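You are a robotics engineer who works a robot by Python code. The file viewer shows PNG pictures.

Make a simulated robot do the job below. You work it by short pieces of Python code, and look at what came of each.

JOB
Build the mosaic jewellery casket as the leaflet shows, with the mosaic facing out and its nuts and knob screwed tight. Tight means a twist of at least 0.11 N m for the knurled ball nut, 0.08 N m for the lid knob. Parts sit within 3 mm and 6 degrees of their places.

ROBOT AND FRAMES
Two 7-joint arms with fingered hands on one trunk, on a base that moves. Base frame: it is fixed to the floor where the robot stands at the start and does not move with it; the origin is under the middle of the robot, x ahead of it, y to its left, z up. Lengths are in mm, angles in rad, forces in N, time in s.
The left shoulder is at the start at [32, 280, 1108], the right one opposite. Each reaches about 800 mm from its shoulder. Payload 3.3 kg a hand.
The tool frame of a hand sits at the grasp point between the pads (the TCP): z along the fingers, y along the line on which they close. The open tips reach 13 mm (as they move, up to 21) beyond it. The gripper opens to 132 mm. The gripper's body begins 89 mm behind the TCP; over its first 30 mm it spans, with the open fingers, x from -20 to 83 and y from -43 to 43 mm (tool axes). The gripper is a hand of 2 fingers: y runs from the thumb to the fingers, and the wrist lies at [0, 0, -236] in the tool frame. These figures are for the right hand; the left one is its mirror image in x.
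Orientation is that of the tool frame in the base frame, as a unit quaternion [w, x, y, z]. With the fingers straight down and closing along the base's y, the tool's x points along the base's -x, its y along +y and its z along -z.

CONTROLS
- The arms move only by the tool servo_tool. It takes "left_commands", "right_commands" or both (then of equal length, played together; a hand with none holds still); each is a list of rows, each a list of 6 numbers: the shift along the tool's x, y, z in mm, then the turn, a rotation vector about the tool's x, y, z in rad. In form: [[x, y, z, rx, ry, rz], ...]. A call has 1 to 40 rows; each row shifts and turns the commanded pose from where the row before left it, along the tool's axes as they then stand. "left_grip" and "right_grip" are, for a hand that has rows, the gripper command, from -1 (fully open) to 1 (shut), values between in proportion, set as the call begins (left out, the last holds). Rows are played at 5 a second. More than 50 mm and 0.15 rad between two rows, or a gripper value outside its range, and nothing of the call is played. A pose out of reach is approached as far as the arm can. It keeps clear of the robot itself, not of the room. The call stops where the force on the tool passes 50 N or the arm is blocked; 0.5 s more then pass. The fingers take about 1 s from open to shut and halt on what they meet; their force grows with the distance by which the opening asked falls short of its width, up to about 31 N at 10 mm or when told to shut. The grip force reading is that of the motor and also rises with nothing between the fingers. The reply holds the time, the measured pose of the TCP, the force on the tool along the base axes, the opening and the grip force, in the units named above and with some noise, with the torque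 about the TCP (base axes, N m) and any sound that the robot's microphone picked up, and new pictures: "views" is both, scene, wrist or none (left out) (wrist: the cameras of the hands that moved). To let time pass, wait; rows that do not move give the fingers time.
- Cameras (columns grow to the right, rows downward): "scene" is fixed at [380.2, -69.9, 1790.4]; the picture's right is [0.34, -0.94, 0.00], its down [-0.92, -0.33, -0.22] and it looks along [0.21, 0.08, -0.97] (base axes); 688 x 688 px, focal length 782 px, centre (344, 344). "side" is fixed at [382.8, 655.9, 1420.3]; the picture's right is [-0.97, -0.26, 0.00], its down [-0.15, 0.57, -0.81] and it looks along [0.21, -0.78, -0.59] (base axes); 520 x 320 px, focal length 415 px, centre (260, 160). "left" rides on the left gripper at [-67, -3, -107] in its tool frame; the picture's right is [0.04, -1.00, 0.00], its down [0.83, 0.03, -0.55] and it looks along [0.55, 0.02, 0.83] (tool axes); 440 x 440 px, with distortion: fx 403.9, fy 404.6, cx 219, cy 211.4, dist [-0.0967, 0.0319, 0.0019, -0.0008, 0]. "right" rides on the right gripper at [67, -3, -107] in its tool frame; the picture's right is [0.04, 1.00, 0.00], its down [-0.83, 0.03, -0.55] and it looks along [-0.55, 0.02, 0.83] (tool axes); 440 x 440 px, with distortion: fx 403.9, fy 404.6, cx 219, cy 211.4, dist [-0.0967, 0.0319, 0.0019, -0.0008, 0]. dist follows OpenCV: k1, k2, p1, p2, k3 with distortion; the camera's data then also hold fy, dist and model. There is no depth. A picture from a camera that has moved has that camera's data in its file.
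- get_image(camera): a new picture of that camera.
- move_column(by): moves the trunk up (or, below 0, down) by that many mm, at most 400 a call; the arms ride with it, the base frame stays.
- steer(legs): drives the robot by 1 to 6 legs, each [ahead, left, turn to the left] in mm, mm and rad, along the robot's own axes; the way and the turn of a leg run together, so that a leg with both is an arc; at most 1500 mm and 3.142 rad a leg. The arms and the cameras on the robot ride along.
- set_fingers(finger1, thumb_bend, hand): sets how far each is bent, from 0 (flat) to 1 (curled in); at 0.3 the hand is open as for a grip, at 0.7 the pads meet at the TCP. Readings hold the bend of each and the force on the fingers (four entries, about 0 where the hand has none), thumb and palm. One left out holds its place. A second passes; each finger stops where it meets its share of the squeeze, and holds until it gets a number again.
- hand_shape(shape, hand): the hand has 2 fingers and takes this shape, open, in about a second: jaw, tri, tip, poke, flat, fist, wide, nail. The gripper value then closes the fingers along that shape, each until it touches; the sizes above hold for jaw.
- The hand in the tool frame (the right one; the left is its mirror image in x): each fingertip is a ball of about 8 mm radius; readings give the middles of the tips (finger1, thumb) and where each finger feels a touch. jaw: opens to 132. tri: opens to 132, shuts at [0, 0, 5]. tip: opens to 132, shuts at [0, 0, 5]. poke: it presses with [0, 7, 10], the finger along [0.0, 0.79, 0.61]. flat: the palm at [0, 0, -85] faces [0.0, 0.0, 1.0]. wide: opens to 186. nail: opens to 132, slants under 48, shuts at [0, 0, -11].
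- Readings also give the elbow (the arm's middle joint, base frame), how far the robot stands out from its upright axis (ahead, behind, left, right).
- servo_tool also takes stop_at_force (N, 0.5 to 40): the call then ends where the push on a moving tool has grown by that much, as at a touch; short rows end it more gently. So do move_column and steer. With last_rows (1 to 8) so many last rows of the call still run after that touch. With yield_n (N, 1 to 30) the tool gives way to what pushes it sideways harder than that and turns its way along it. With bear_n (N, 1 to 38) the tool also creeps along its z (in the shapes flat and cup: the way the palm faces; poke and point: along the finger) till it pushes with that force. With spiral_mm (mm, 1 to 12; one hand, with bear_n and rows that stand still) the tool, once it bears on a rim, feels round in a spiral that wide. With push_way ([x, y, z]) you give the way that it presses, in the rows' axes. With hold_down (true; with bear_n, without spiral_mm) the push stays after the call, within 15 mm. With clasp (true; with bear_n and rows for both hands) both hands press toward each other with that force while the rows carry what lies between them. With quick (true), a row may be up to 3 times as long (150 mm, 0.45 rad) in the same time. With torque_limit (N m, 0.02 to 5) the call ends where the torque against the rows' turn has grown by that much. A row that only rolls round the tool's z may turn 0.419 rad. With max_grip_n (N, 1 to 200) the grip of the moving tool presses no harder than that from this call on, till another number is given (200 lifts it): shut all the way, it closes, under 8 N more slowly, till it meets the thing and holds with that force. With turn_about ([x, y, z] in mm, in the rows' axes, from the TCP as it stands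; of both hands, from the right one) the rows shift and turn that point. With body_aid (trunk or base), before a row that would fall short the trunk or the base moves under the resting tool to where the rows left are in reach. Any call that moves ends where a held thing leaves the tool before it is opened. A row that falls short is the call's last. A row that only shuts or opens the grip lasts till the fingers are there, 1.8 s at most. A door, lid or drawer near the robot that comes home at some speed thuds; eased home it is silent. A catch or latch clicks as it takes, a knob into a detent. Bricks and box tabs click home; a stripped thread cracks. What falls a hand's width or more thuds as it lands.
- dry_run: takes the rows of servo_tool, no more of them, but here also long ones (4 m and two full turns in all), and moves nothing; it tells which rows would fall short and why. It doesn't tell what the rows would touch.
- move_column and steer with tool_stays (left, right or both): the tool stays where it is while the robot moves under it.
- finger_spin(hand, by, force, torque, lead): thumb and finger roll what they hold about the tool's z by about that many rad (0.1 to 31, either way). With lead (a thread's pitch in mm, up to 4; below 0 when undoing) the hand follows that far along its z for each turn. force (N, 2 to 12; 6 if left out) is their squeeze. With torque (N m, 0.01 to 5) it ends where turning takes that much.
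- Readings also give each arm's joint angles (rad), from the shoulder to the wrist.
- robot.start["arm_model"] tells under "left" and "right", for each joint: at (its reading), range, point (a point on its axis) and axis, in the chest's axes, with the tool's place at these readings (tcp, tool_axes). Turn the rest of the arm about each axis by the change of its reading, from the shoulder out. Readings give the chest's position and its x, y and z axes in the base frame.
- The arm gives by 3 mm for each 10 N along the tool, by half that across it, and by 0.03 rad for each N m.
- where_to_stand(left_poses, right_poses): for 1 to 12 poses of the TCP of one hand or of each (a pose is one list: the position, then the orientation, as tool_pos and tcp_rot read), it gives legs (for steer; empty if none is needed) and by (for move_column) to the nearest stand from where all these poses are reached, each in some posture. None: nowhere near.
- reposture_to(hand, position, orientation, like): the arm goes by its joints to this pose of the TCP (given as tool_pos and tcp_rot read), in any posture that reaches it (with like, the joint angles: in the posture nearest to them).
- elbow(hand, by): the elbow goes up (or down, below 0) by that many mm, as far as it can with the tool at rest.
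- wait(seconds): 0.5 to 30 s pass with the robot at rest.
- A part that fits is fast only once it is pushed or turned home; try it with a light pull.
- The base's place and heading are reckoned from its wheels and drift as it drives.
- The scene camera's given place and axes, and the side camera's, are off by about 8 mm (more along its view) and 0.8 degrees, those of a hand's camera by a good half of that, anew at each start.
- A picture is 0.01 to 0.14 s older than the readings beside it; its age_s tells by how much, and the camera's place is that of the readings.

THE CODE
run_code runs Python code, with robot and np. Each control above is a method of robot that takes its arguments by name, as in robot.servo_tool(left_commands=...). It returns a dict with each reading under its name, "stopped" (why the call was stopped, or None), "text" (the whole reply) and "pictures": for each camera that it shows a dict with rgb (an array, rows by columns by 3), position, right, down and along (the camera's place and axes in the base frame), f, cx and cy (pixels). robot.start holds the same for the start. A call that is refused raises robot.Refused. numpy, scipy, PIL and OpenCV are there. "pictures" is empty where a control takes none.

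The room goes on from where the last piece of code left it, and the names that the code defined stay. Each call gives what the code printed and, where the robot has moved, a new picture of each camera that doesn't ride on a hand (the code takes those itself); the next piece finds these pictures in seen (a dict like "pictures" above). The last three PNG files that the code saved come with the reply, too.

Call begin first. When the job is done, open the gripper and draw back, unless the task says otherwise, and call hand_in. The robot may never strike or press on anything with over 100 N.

Request:
begin()

```text
The code runs in /workdir/runs/start0.
t: 0.0
left_tool_pos: [396.8, 188.4, 1124.4]
left_tcp_rot: [0.0, 0.0, 1.0, -0.001]
left_force: [0.6, 0.0, 0.2]
left_moment: [-0.01, 0.01, 0.03]
left_finger_gap: 132.0
left_grasp_force: 0.0
left_shape: jaw
left_bend: [0.3, 0.3]
left_finger forces: [0.0, 0.0, 0.0, 0.0, 0.0, 0.1]
left_fingertips: [[0.4, 74.1, 4.9], [0.1, -74.2, 4.8]]
left_joint angles: [2.749, -0.038, -2.478, 1.223, -1.414, 1.325, -2.356]
left_elbow: [177.8, 254.3, 1361.4]
right_tool_pos: [389.9, -124.8, 1116.5]
right_tcp_rot: [-0.001, 0.0, 1.0, -0.001]
right_force: [0.7, 0.6, 0.7]
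right_moment: [0.01, 0.02, 0.0]
right_finger_gap: 131.7
right_grasp_force: 0.1
right_shape: jaw
right_bend: [0.3, 0.3]
right_finger forces: [0.0, 0.0, 0.1, 0.1, 0.0, 0.1]
right_fingertips: [[-0.2, 72.6, 5.2], [0.5, -74.2, 4.6]]
right_joint angles: [2.705, -0.168, -2.377, 1.126, -1.454, 1.344, 0.873]
right_elbow: [185.2, -214.9, 1347.7]
trunk travel left (down, up): [-390.0, 371.0]
robot x, y, heading: [2.3, 0.1, 0.003]
stands out: [487.0, 280.0, 341.0, 340.0]
chest position: [16.1, 0.4, 1108.0]
chest axes: [[0.9982, 0.0, -0.06], [0.0, 1.0, -0.0003], [0.06, 0.0003, 0.9982]]
at 0 s; pictures: scene, side
```

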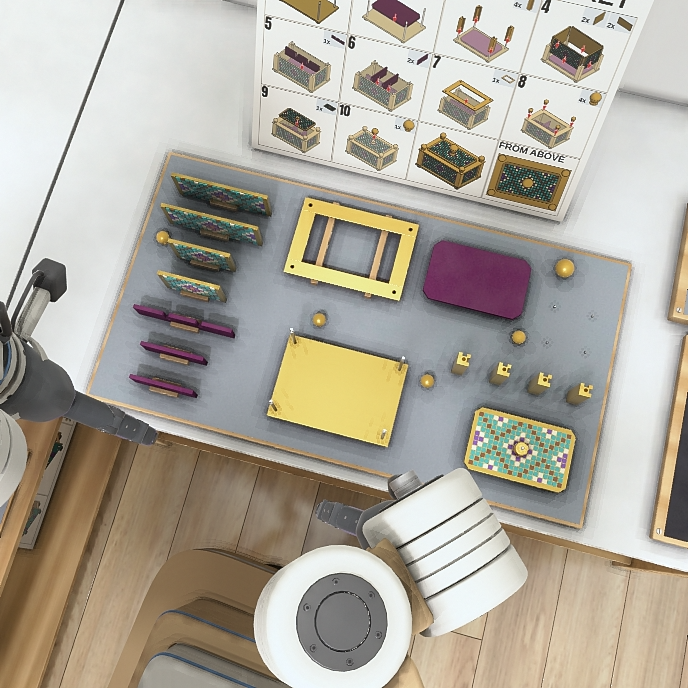

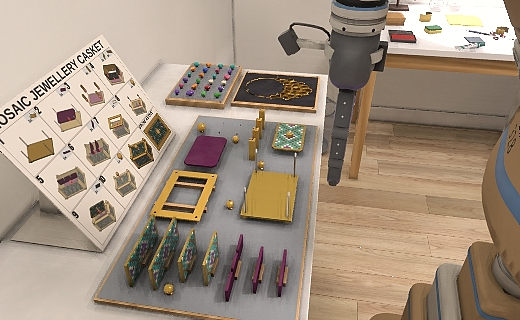

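```python
from PIL import Image
import cv2, json
print(robot.start.keys())
print(robot.start['arm_model'])
def save(a,name,s=1,box=None):
    if isinstance(a,dict): a=a['rgb']
    im=Image.fromarray(np.asarray(a).astype(np.uint8))
    if box: im=im.crop(box)
    if s!=1: im=im.resize((int(im.width*s),int(im.height*s)),Image.LANCZOS)
    im.save(name)
P=robot.start['pictures']
for k in P: print(k,{a:b for a,b in P[k].items() if a!='rgb'})
save(P['scene'],'a.png',3,(240,0,660,230))
save(P['scene'],'b.png',2,(80,130,660,540))
r=robot.get_image(camera='right'); l=robot.get_image(camera='left')
print(r['text'])
save(np.hstack([l['pictures']['left']['rgb'],r['pictures']['right']['rgb']]),'c.png',1.5)
```

```text
dict_keys(['stopped', 'text', 't', 'left_tool_pos', 'left_tcp_rot', 'left_force', 'left_moment', 'left_finger_gap', 'left_grasp_force', 'left_shape', 'left_bend', 'left_finger forces', 'left_fingertips', 'left_joint angles', 'left_elbow', 'right_tool_pos', 'right_tcp_rot', 'right_force', 'right_moment', 'right_finger_gap', 'right_grasp_force', 'right_shape', 'right_bend', 'right_finger forces', 'right_fingertips', 'right_joint angles', 'right_elbow', 'trunk travel left (down, up)', 'robot x, y, heading', 'stands out', 'chest position', 'chest axes', 'pictures', 'arm_model'])
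{'left': {'at': [2.74854, -0.03875, -2.47907, 1.22382, -1.41354, 1.32488, -2.35585], 'range': [[-1.15192, 2.96706], [-0.40143, 2.56563], [-2.56563, 2.56563], [0.03491, 2.51327], [-1.46608, 1.46608], [-2.00713, 2.00713], [-3.00197, 3.00197]], 'point': [[16.0, 213.8, 0.8], [16.0, 279.9, 0.9], [49.1, 276.5, 81.6], [146.9, 251.1, 260.9], [309.7, 139.0, 291.0], [359.2, 187.5, 276.8], [362.6, 187.5, 221.9]], 'axis': [[0.0, -1.0, -0.0003], [-0.9251, -0.0001, 0.3797], [-0.3795, 0.039, -0.9244], [0.5807, 0.7879, -0.2051], [-0.1118, -0.1724, -0.9787], [-0.7056, 0.7073, -0.0439], [-0.0618, 0.0003, 0.9981]], 'slides': [False, False, False, False, False, False, False], 'tcp': [373.9, 187.4, 40.9], 'tool_axes': [[-0.9981, -0.0002, -0.0618], [-0.0002, 1.0, -0.0003], [0.0618, -0.0003, -0.9981]]}, 'right': {'at': [2.70543, -0.16685, -2.37696, 1.12574, -1.45421, 1.34321, 0.87214], 'range': [[-1.15192, 2.96706], [-0.40143, 2.56563], [-2.56563, 2.56563], [0.03491, 2.51327], [-1.46608, 1.46608], [-2.00713, 2.00713], [-3.00197, 3.00197]], 'point': [[16.0, -214.5, 0.7], [16.0, -280.5, 0.7], [52.1, -266.1, 78.9], [153.5, -212.9, 249.9], [300.4, -80.9, 281.4], [354.1, -125.2, 268.8], [357.6, -125.3, 213.9]], 'axis': [[0.0, -1.0, -0.0003], [0.9079, 0.0001, -0.4192], [0.4134, 0.1658, 0.8953], [-0.6787, 0.7116, 0.1816], [0.1118, -0.1443, 0.9832], [0.642, 0.7657, 0.0394], [0.0623, -0.0009, -0.9981]], 'slides': [False, False, False, False, False, False, False], 'tcp': [368.9, -125.4, 32.9], 'tool_axes': [[-0.9981, 0.0, -0.0623], [0.0001, 1.0, -0.0009], [0.0623, -0.0009, -0.9981]]}}
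scene {'position': array([ 380.2,  -69.9, 1790.4]), 'right': array([ 0.3363, -0.9418,  0.    ]), 'down': array([-0.9178, -0.3277, -0.2242]), 'along': array([ 0.2112,  0.0754, -0.9745]), 'f': 782.2, 'cx': 344.0, 'cy': 344.0, 'age_s': 0.028}
right {'position': array([ 322.1, -126.3, 1223.6]), 'right': array([-0.0392,  0.9993, -0.0012]), 'down': array([0.8336, 0.0333, 0.5513]), 'along': array([ 0.5509,  0.0207, -0.8343]), 'f': 403.9, 'cx': 219.0, 'cy': 211.4, 'fy': 404.6, 'dist': array([-0.0967,  0.0319,  0.0019, -0.0008,  0.    ]), 'model': 'radial', 'age_s': 0.033}
left {'position': array([ 461.9,  185.2, 1230.6]), 'right': array([-0.0405, -0.9992,  0.0021]), 'down': array([-0.8319,  0.0348,  0.5538]), 'along': array([-0.5534,  0.0207, -0.8326]), 'f': 403.9, 'cx': 219.0, 'cy': 211.4, 'fy': 404.6, 'dist': array([-0.0967,  0.0319,  0.0019, -0.0008,  0.    ]), 'model': 'radial', 'age_s': 0.04}
side {'position': array([ 382.8,  655.9, 1420.3]), 'right': array([-0.9662, -0.2579,  0.    ]), 'down': array([-0.1516,  0.5681, -0.8089]), 'along': array([ 0.2086, -0.7815, -0.588 ]), 'f': 415.1, 'cx': 260.0, 'cy': 160.0, 'age_s': 0.032}
taken
at 0 s; pictures: a.png, b.png, c.png
```

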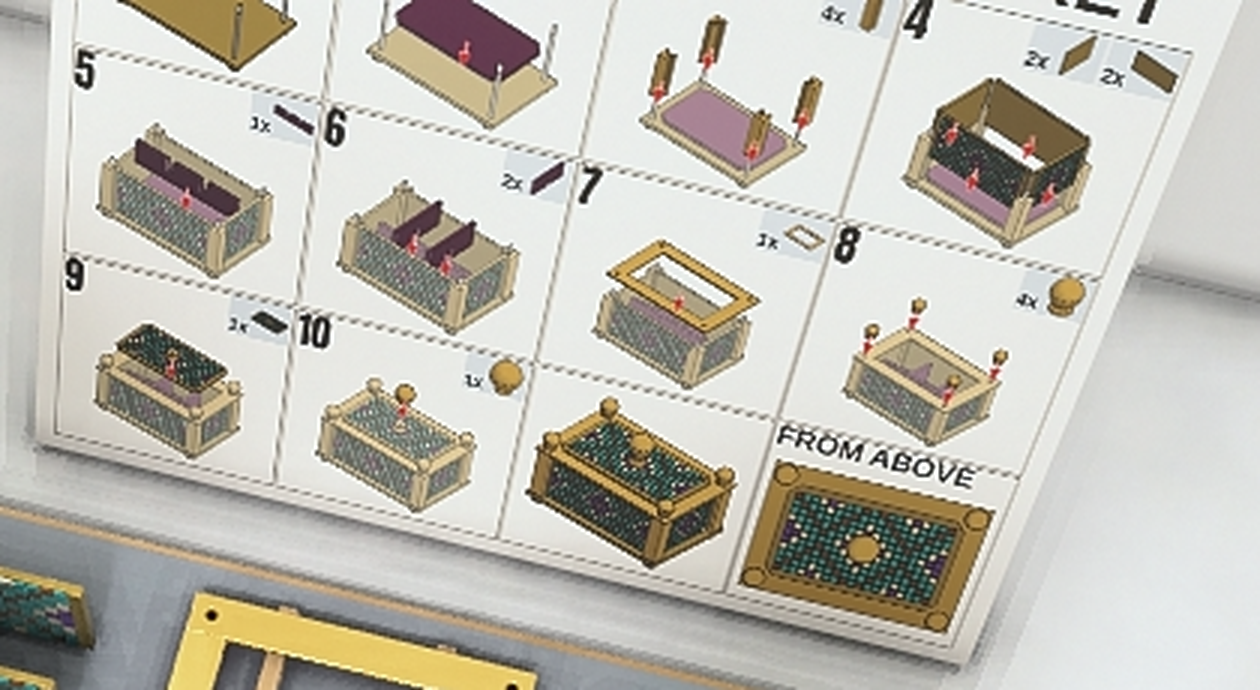

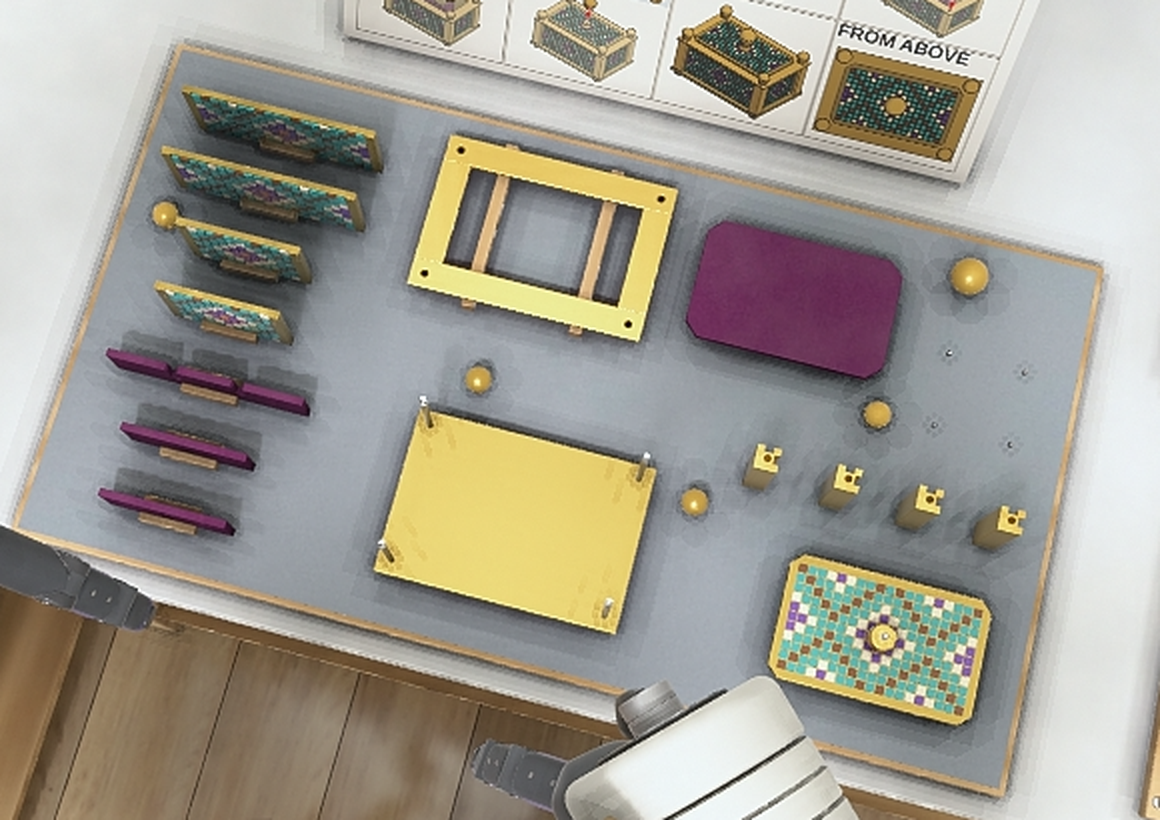

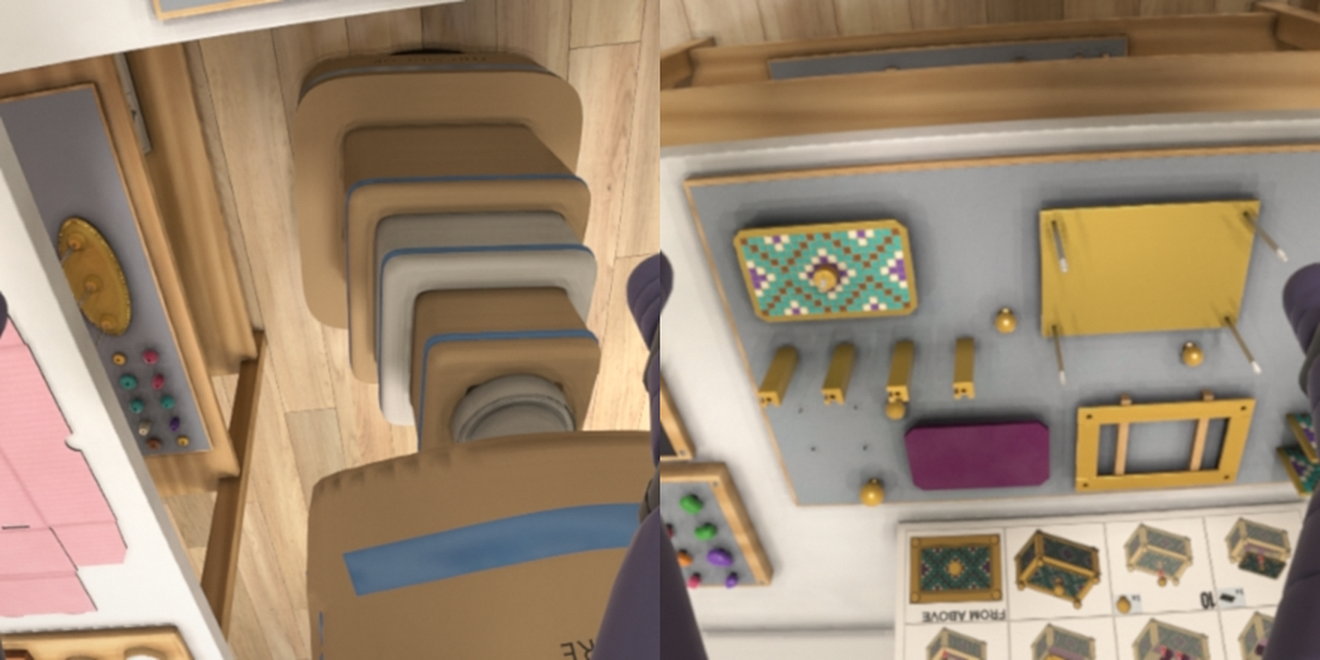

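```python
from scipy.spatial.transform import Rotation as Rot
import time
np.set_printoptions(precision=2,suppress=True,linewidth=160)
def ray(c,u,v):
    if 'dist' in c and c.get('dist') is not None:
        K=np.array([[c['f'],0,c['cx']],[0,c.get('fy',c['f']),c['cy']],[0,0,1.]])
        x,y=cv2.undistortPoints(np.array([[[u,v]]],float),K,np.array(c['dist'],float))[0,0]
    else:
        x=(u-c['cx'])/c['f']; y=(v-c['cy'])/c['f']
    d=np.array(c['right'])*x+np.array(c['down'])*y+np.array(c['along'])
    return np.array(c['position'],float),d/np.linalg.norm(d)
def onz(c,u,v,z):
    o,d=ray(c,u,v); return o+d*(z-o[2])/d[2]
def proj(c,p):
    p=np.atleast_2d(np.array(p,float))-c['position']
    X=p@c['right'];Y=p@c['down'];Z=p@c['along']
    x=X/Z;y=Y/Z
    if 'dist' in c and c.get('dist') is not None:
        k1,k2,p1,p2,k3=c['dist']; r2=x*x+y*y; f=1+k1*r2+k2*r2*r2+k3*r2**3
        x,y=x*f+2*p1*x*y+p2*(r2+2*x*x), y*f+p1*(r2+2*y*y)+2*p2*x*y
    return np.squeeze(np.stack([c['f']*x+c['cx'],c.get('fy',c['f'])*y+c['cy']],1))
def tri(*obs):
    A=np.zeros((3,3));b=np.zeros(3);R=[]
    for c,u,v in obs:
        o,d=ray(c,u,v);M=np.eye(3)-np.outer(d,d);A+=M;b+=M@o;R.append((o,M))
    p=np.linalg.solve(A,b)
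    return p,[round(float(np.linalg.norm(M@(p-o))),1) for o,M in R]
S0=P['scene'];D0=P['side'];R0=r['pictures']['right']
save(D0,'a.png',3.5,(0,30,340,320))
save(R0,'b.png',2.5)
print(tri((S0,564.5,268),(R0,(873-660)/1.5,492/1.5),(D0,202,127)))
print(tri((S0,319.5,319.5),(R0,(1192-660)/1.5,354/1.5),(D0,229,204)))
print(tri((S0,427,381),(R0,(1006-660)/1.5,320/1.5),(D0,261,164)))
print(tri((S0,631,263),(R0,(797-660)/1.5,505/1.5)))
print(tri((S0,582,528),(R0,(686-660)/1.5,181/1.5),(D0,317,126)))
```

```text
(array([ 776.96, -222.87,  839.21]), [5.5, 4.6, 1.2])
(array([608.8 ,  46.84, 835.49]), [3.7, 2.8, 3.6])
(array([ 580.38, -105.68,  835.96]), [4.2, 2.6, 3.2])
(array([ 815.27, -304.17,  828.79]), [4.5, 4.5])
(array([ 479.65, -339.78,  818.45]), [7.6, 3.3, 5.0])
at 0 s; pictures: a.png, b.png
```

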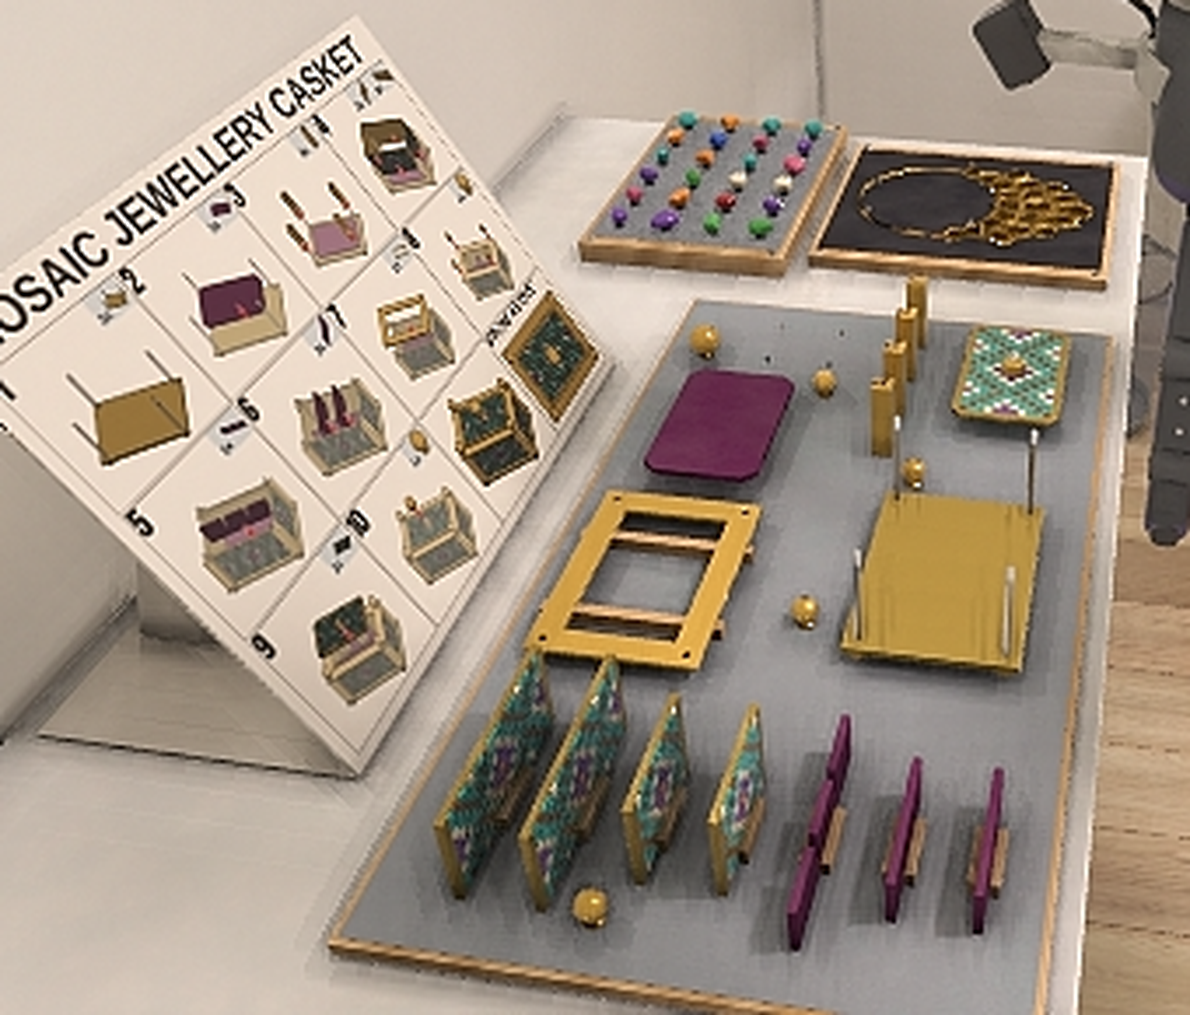

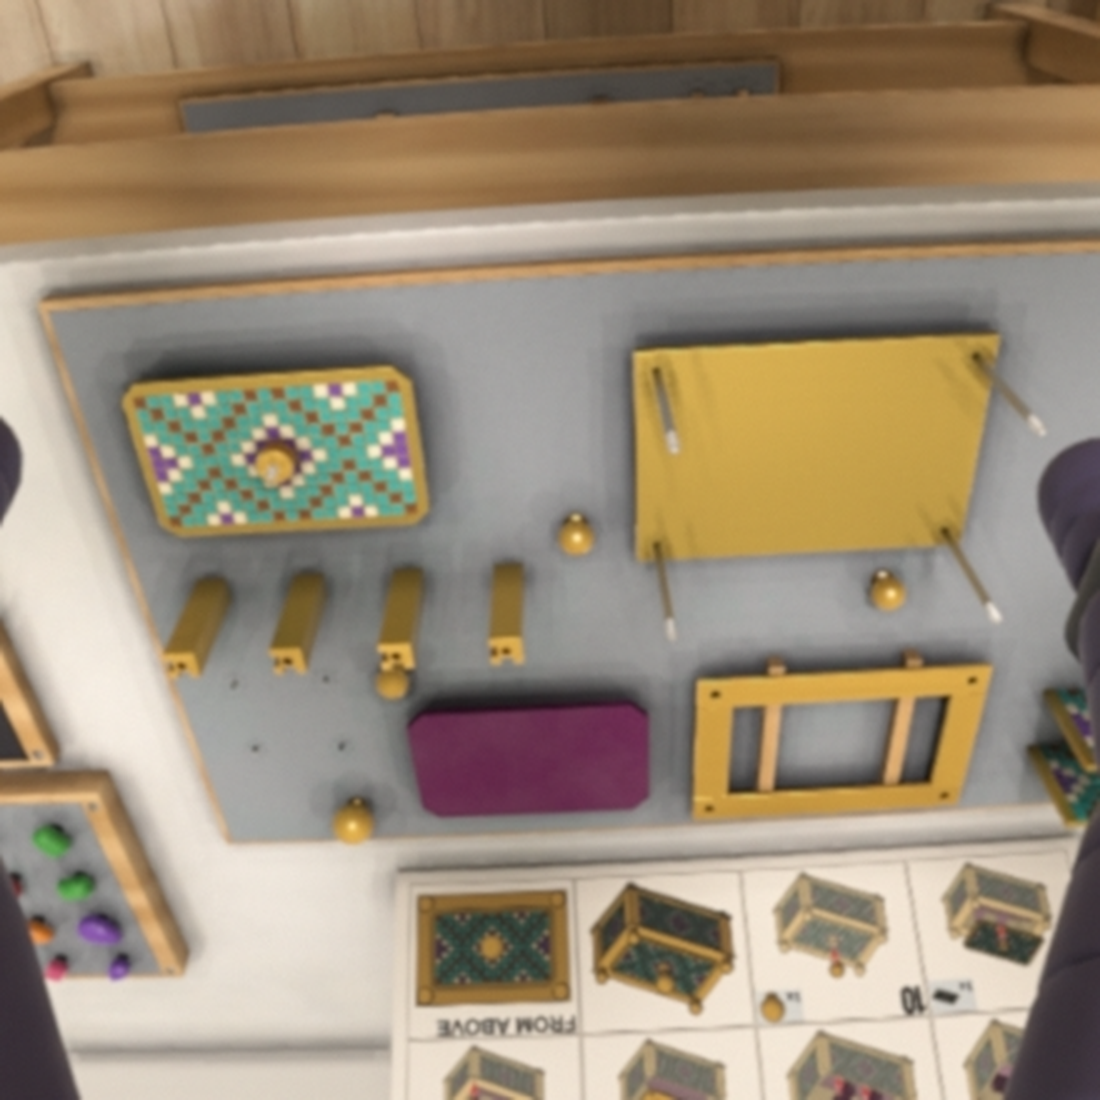

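```python
def sb(u,v): return 80+u/2,130+v/2
pts={'base c':(515,520,828),'base FL':(420,408,828),'base FR':(657,466,828),'base NL':(374,571,828),'base NR':(614,633,828),
'liner':(795,298,835),'frame':(543,237,840),'lid':(882,638,840),'knob':(968,275,839),'nut1':(478,379,835),'nut2':(694,501,835),'nut3':(877,413,835),'nut4':(165,214,835),
'post1':(768,457,890),'post4':(1012,519,890),'longA':(280,110,890),'longB':(260,172,890),'shortA':(240,237,890),'shortB':(220,300,890),'div':(205,378,870),'d1':(187,442,870),'d2':(165,508,870),
'matFL':(178,43,820),'matNL':(14,528,820),'matNR':(1004,797,820),'matFR':(1104,266,820)}
for k,(u,v,z) in pts.items(): print(k,onz(S0,*sb(u,v),z))
print('leaf',onz(S0,252,148,815),onz(S0,562,220,815), 'edge',onz(S0,160,432,812),onz(S0,688,572,812))
qd=[0,0,1,0]
for hand,ps in [('right',[[780,-222,850],[760,-90,850],[530,-260,850],[560,0,850],[560,0,1000]]),('left',[[740,220,880],[470,200,860],[560,0,900]]),('right',[[720,50,850]])]:
    w=robot.where_to_stand(**{hand+'_poses':[p+qd for p in ps]}); print(w['text'])
```

```text
base c [530.68  -7.58 828.  ]
base FL [578.02  73.33 828.  ]
base FR [592.96 -79.94 828.  ]
base NL [471.31  63.73 828.  ]
base NR [485.1  -88.42 828.  ]
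liner [ 724.9  -127.98  835.  ]
frame [707.81  36.85 840.  ]
lid [ 535.44 -241.8   840.  ]
knob [ 775.26 -227.15  839.  ]
nut1 [606.54  44.42 835.  ]
nut2 [ 578.13 -108.53  835.  ]
nut3 [ 670.08 -199.17  835.  ]
nut4 [642.09 273.01 835.  ]
post1 [ 606.33 -139.05  890.  ]
post4 [ 618.95 -284.2   890.  ]
longA [714.07 212.47 890.  ]
longB [671.86 208.88 890.  ]
shortA [628.65 204.64 890.  ]
shortB [587.45 200.96 890.  ]
div [543.   196.82 870.  ]
d1 [502.43 191.9  870.  ]
d2 [460.7  188.84 870.  ]
matFL [762.13 317.23 820.  ]
matNL [421.45 287.21 820.  ]
matNR [ 471.86 -342.36  820.  ]
matFR [ 818.91 -312.1   820.  ]
leaf [806.79 215.06 815.  ] [ 848.1  -210.28  815.  ] edge [408.42 184.63 812.  ] [ 466.36 -478.54  812.  ]
legs: [[75.0, 0.0, 0.0], [0.0, 0.0, 1.047]]
by: 0.0
legs: [[150.0, -150.0, 0.0], [0.0, 0.0, -0.524]]
by: 100.0
legs: [[75.0, 0.0, 0.0], [0.0, 0.0, 1.047]]
by: 0.0
at 0 s; pictures: scene, side
```

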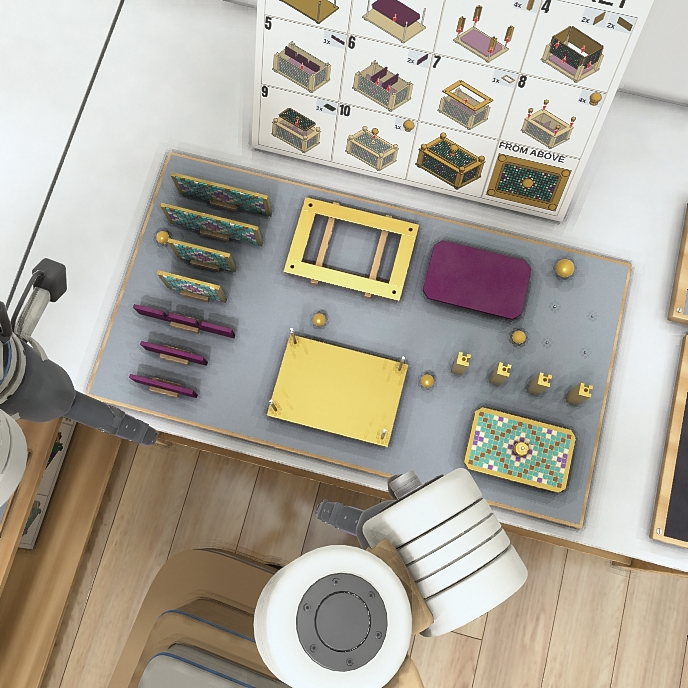

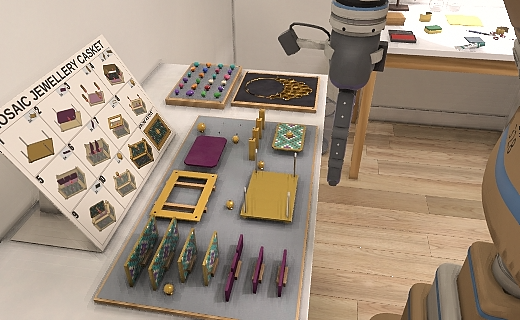

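```python
ST={'r':robot.start}
def upd(r):
    if 'right_tool_pos' in r: ST['r']=r
    return r
def q2R(q): return Rot.from_quat([q[1],q[2],q[3],q[0]]).as_matrix()
def R2q(R):
    x,y,z,w=Rot.from_matrix(R).as_quat(); return [float(w),float(x),float(y),float(z)]
def pose(h,r=None):
    r=r or ST['r']; return np.array(r[h+'_tool_pos'],float),q2R(r[h+'_tcp_rot'])
RD=np.diag([-1.,1,-1])
def Rz(d): return Rot.from_euler('z',d,degrees=True).as_matrix()
def Ry(d): return Rot.from_euler('y',d,degrees=True).as_matrix()
def Rx(d): return Rot.from_euler('x',d,degrees=True).as_matrix()
def down(yaw=0,pitch=0): return Rz(yaw)@Ry(-pitch)@RD   # pitch>0: fingers point forward
def yawof(R): return np.degrees(np.arctan2(-R[1,0],-R[0,0]))
def rows_between(p0,R0,p1,R1,step=30,astep=0.12,nmin=1):
    rv=Rot.from_matrix(R0.T@R1).as_rotvec()
    n=max(nmin,int(np.ceil(np.linalg.norm(p1-p0)/step)),int(np.ceil(np.linalg.norm(rv)/astep)))
    rows=[];R=R0.copy();dR=Rot.from_rotvec(rv/n).as_matrix()
    for i in range(n):
        rows.append([float(x) for x in list(R.T@((p1-p0)/n))+list(rv/n)]);R=R@dR
    return rows
def dry(h,p,R):
    p0,R0=pose(h); rows=rows_between(p0,R0,np.array(p,float),R,50,0.15)
    return robot.dry_run(**{h+'_commands':rows})['text']
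AM=robot.start['arm_model']
def fk(h,q):
    m=AM[h];R=np.eye(3);t=np.zeros(3);el=None
    for i in range(7):
        a=np.array(m['axis'][i]);pt=np.array(m['point'][i])
        Ri=Rot.from_rotvec(a/np.linalg.norm(a)*(q[i]-m['at'][i])).as_matrix()
        t=t+R@(pt-Ri@pt);R=R@Ri
    return t+R@np.array(m['tcp']),R@np.array(m['tool_axes']).T
r0=robot.start
C=np.array(r0['chest axes']).T;cp=np.array(r0['chest position'])
p,R=fk('right',r0['right_joint angles']);print(cp+C@p,C@R)
for p in [[500,-150,1000],[550,-150,900],[600,-200,900],[650,-200,900],[530,0,900]]:
    print(p,dry('right',p,down()))
print(dry('right',[560,-60,1150],down(0,30)))
```

```text
[ 386.06 -124.69 1118.38] [[-1.  0.  0.]
 [ 0.  1. -0.]
 [-0. -0. -1.]]
[500, -150, 1000] every row is in reach
right fingertips at the last pose, as now bent (base frame): [[499.0, -76.0, 996.0], [499.0, -224.0, 996.0]]
[550, -150, 900] right hand would fall short: row 5, 6 (row 5: joint 3 at its end (1 is at the shoulder); short by 10.0 mm and 0.0 rad; another posture of the arm reaches the last pose; with body_aid the robot looks for a place from which the rows are in reach)
right fingertips at the last pose, as now bent (base frame): [[549.0, -76.0, 896.0], [549.0, -224.0, 896.0]]
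[600, -200, 900] right hand would fall short: row 4, 5, 6, 7 (row 4: joint 3 at its end (1 is at the shoulder); short by 15.0 mm and 0.0 rad; no clear posture reaches the last pose from here; it does with the base 100.0 mm ahead and 0.0 to the left; it does with the tool turned by [0.0, -0.262, 0.0] rad about the base axes; with body_aid the robot looks for a place from which the rows are in reach)
right fingertips at the last pose, as now bent (base frame): [[599.0, -126.0, 896.0], [599.0, -274.0, 896.0]]
[650, -200, 900] right hand would fall short: row 3, 4, 5, 6, 7 (row 3: joint 3 at its end (1 is at the shoulder); short by 38.0 mm and 0.0 rad; no clear posture reaches the last pose from here; it does with the base 100.0 mm ahead and 0.0 to the left; it does with the tool turned by [0.0, -0.524, 0.0] rad about the base axes; with body_aid the robot looks for a place from which the rows are in reach)
right fingertips at the last pose, as now bent (base frame): [[649.0, -126.0, 896.0], [649.0, -274.0, 896.0]]
[530, 0, 900] right hand would fall short: row 4, 5, 6 (row 4: the arm would meet the robot's body; short by 49.0 mm and 0.0 rad; no clear posture reaches the last pose from here; it does with the base 71.0 mm ahead and 71.0 to the left; it does with the tool turned by [0.524, 0.0, 0.0] rad about the base axes; with body_aid the robot looks for a place from which the rows are in reach)
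right fingertips at the last pose, as now bent (base frame): [[529.0, 74.0, 896.0], [529.0, -74.0, 896.0]]
right hand would fall short: row 4 (row 4: the arm would meet the robot's body; short by 37.0 mm and 0.105 rad; the last pose is in reach with the trunk moved by 100.0 mm; with body_aid the robot looks for a place from which the rows are in reach)
right fingertips at the last pose, as now bent (base frame): [[561.0, 14.0, 1147.0], [561.0, -134.0, 1147.0]]
at 0 s; pictures: scene, side
```

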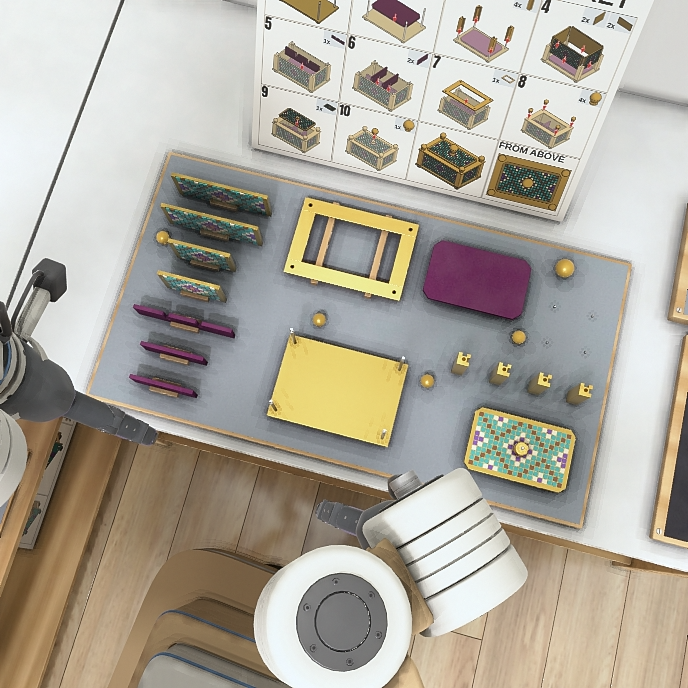

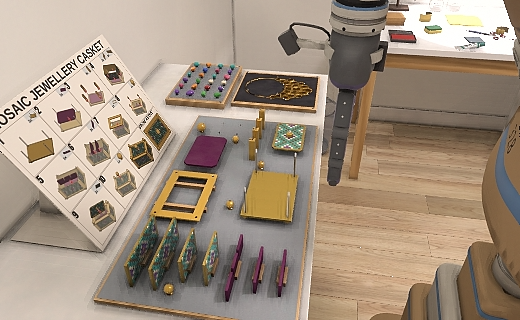

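```python
L0=l['pictures']['left']
save(L0,'a.png',2.5)
save(S0,'b.png',2.5,(0,380,440,688))
for ps in [[[800,0,850]],[[850,-280,850]],[[900,-280,850]]]:
    w=robot.where_to_stand(right_poses=[p+qd for p in ps]); print(w['text'])
w=robot.where_to_stand(right_poses=[[725,-128,850]+qd,[530,-40,900]+qd],left_poses=[[714,212,880]+qd,[530,40,900]+qd]); print(w['text'])
w=robot.where_to_stand(right_poses=[[725,-128,850]+qd,[530,0,900]+qd,[714,212,880]+qd,[470,190,880]+qd,[775,-227,850]+qd,[535,-240,850]+qd]); print(w['text'])
w=robot.where_to_stand(right_poses=[[600,-200,900]+qd,[530,-40,900]+qd],left_poses=[[600,212,880]+qd,[530,40,900]+qd]); print(w['text'])
```

```text
legs: [[150.0, 0.0, 0.0], [0.0, 0.0, 1.047]]
by: 0.0
legs: [[150.0, -75.0, 0.0], [0.0, 0.0, 1.047]]
by: 0.0
legs: [[150.0, -150.0, 0.0], [0.0, 0.0, 1.047]]
by: 0.0
legs: None
by: None
legs: [[75.0, 0.0, 0.0], [0.0, 0.0, 1.047]]
by: 0.0
legs: [[150.0, 0.0, 0.0]]
by: 0.0
at 0 s; pictures: scene, side, a.png, b.png
```

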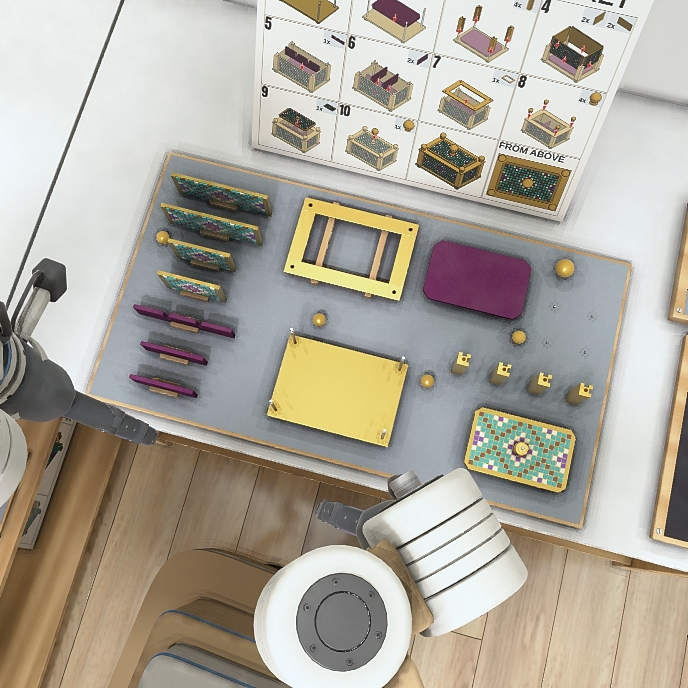

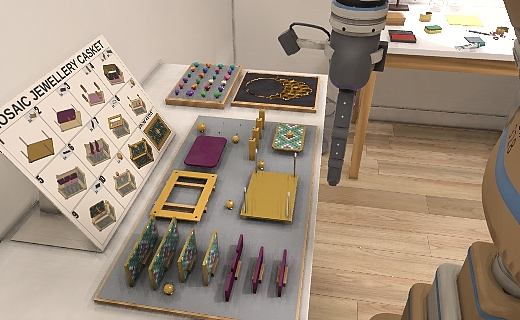

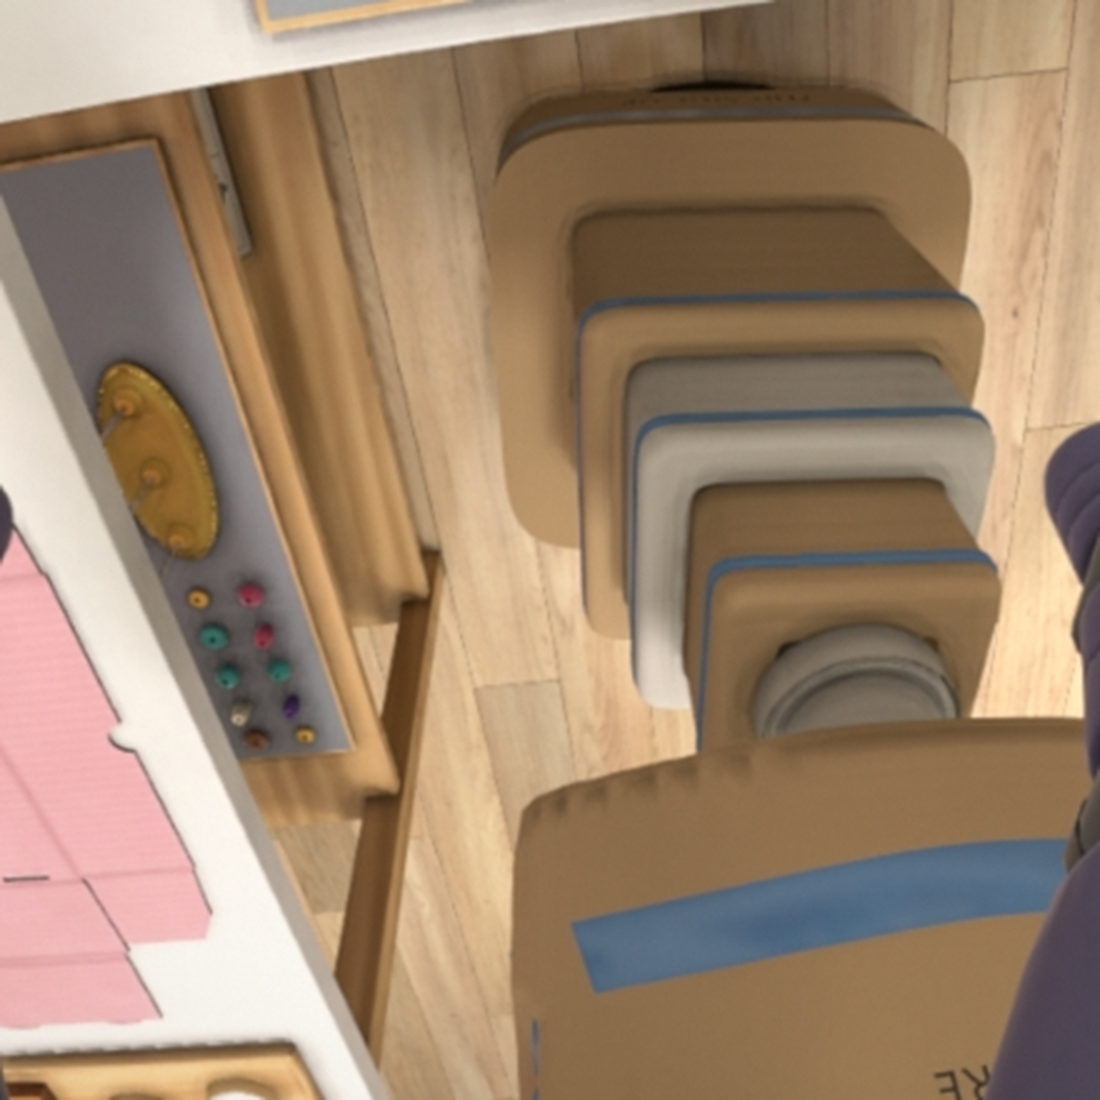

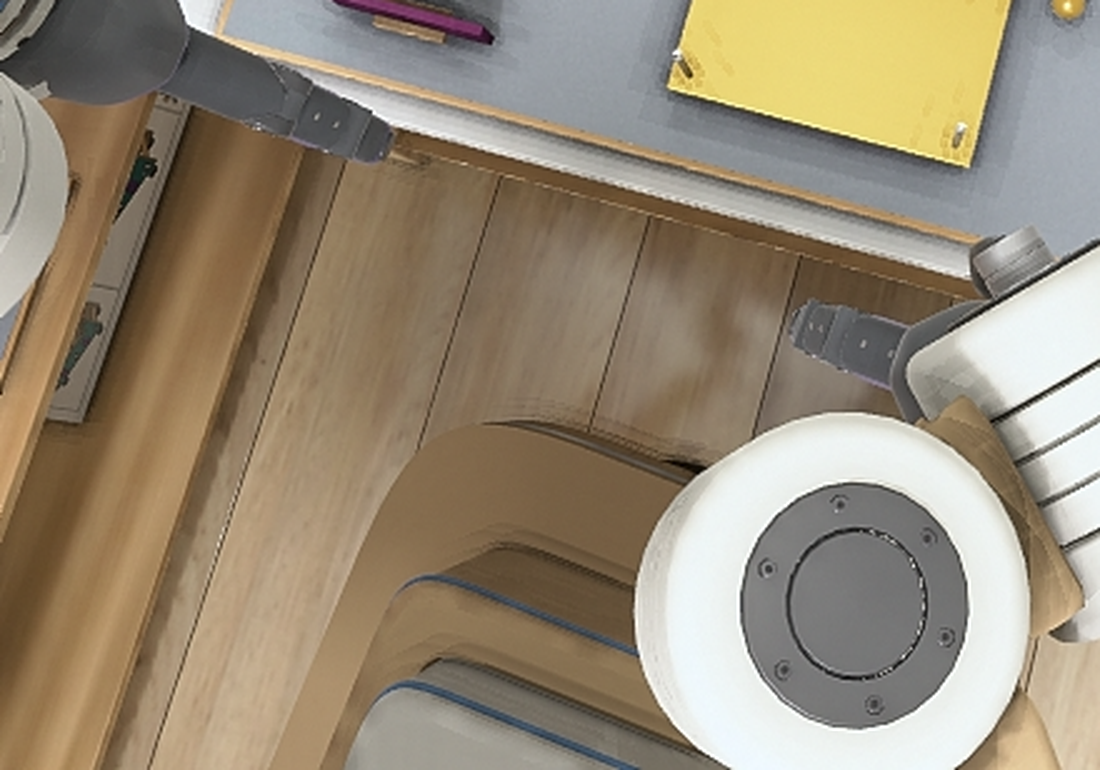

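```python
def s2(u,v): return u/2.5,380+v/2.5
for z in [150,200,250,300]:
    print(z,'L base front',onz(L0,720/2.5,122/2.5,z),'left',onz(L0,492/2.5,280/2.5,z),'right',onz(L0,970/2.5,220/2.5,z),'back',onz(L0,570/2.5,547/2.5,z),'S front',onz(S0,*s2(650,472),z),'S left',onz(S0,*s2(310,665),z))
for z in [100,150,200,250,300]:
    print(z,'left low shelf',onz(L0,305/2.5,75/2.5,z),onz(L0,425/2.5,590/2.5,z),onz(S0,*s2(305,150),z),onz(S0,*s2(105,765),z))
for z in [400,450,500,550]:
    print(z,'left mid shelf',onz(L0,190/2.5,92/2.5,z),onz(L0,400/2.5,785/2.5,z),onz(S0,*s2(152,100),z),onz(S0,*s2(0,540),z))
print('left top',onz(L0,0,190/2.5,812),onz(L0,390/2.5,1100/2.5,812))
for z in [100,150,200,250,300,400,500]:
    print(z,'front shelf', onz(R0,500/2.5,42/2.5,z),onz(S0,*s2(700,232),z), onz(R0,500/2.5,120/2.5,z))
```

```text
150 L base front [238.47  13.97 150.  ] left [ 77.2  260.23 150.  ] right [ 129.12 -266.18  150.  ] back [-286.4   183.98  150.  ] S front [240.17  60.14 150.  ] S left [ 12.65 260.58 150.  ]
200 L base front [248.81  21.89 200.  ] left [ 95.   256.76 200.  ] right [ 144.52 -245.29  200.  ] back [-251.78  184.03  200.  ] S front [244.44  56.18 200.  ] S left [ 23.86 250.51 200.  ]
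250 L base front [259.15  29.81 250.  ] left [112.8  253.29 250.  ] right [ 159.92 -224.41  250.  ] back [-217.15  184.09  250.  ] S front [248.71  52.21 250.  ] S left [ 35.06 240.44 250.  ]
300 L base front [269.49  37.74 300.  ] left [130.6  249.82 300.  ] right [ 175.31 -203.52  300.  ] back [-182.53  184.15  300.  ] S front [252.98  48.25 300.  ] S left [ 46.26 230.36 300.  ]
100 left low shelf [295.34 445.63 100.  ] [-385.67  389.19  100.  ] [385.45 440.38 100.  ] [-124.04  396.21  100.  ]
150 left low shelf [302.71 434.12 150.  ] [-348.19  380.17  150.  ] [385.29 425.29 150.  ] [-109.12  382.43  150.  ]
200 left low shelf [310.07 422.6  200.  ] [-310.7   371.14  200.  ] [385.14 410.19 200.  ] [-94.21 368.64 200.  ]
250 left low shelf [317.44 411.08 250.  ] [-273.22  362.12  250.  ] [384.98 395.1  250.  ] [-79.3  354.85 250.  ]
300 left low shelf [324.8  399.56 300.  ] [-235.74  353.1   300.  ] [384.83 380.01 300.  ] [-64.38 341.07 300.  ]
400 left mid shelf [332.6  469.37 400.  ] [-450.55  397.17  400.  ] [380.57 466.76 400.  ] [ 71.52 440.2  400.  ]
450 left mid shelf [340.38 452.26 450.  ] [-395.63  384.41  450.  ] [380.56 447.47 450.  ] [ 82.62 421.85 450.  ]
500 left mid shelf [348.16 435.16 500.  ] [-340.7   371.65  500.  ] [380.54 428.17 500.  ] [ 93.72 403.51 500.  ]
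550 left mid shelf [355.95 418.05 550.  ] [-285.77  358.89  550.  ] [380.53 408.87 550.  ] [104.82 385.17 550.  ]
left top [363.67 417.86 812.  ] [-381.49  349.79  812.  ]
100 front shelf [ 466.1  -170.66  100.  ] [434.61  94.72 100.  ] [ 544.48 -169.38  100.  ]
150 front shelf [ 459.69 -168.68  150.  ] [433.    89.85 150.  ] [ 534.58 -167.47  150.  ]
200 front shelf [ 453.28 -166.71  200.  ] [431.39  84.98 200.  ] [ 524.68 -165.55  200.  ]
250 front shelf [ 446.87 -164.73  250.  ] [429.78  80.11 250.  ] [ 514.79 -163.63  250.  ]
300 front shelf [ 440.47 -162.76  300.  ] [428.17  75.24 300.  ] [ 504.89 -161.72  300.  ]
400 front shelf [ 427.65 -158.81  400.  ] [424.95  65.51 400.  ] [ 485.1  -157.88  400.  ]
500 front shelf [ 414.84 -154.86  500.  ] [421.74  55.77 500.  ] [ 465.31 -154.05  500.  ]
at 0 s; pictures: none, as the robot has not moved
```

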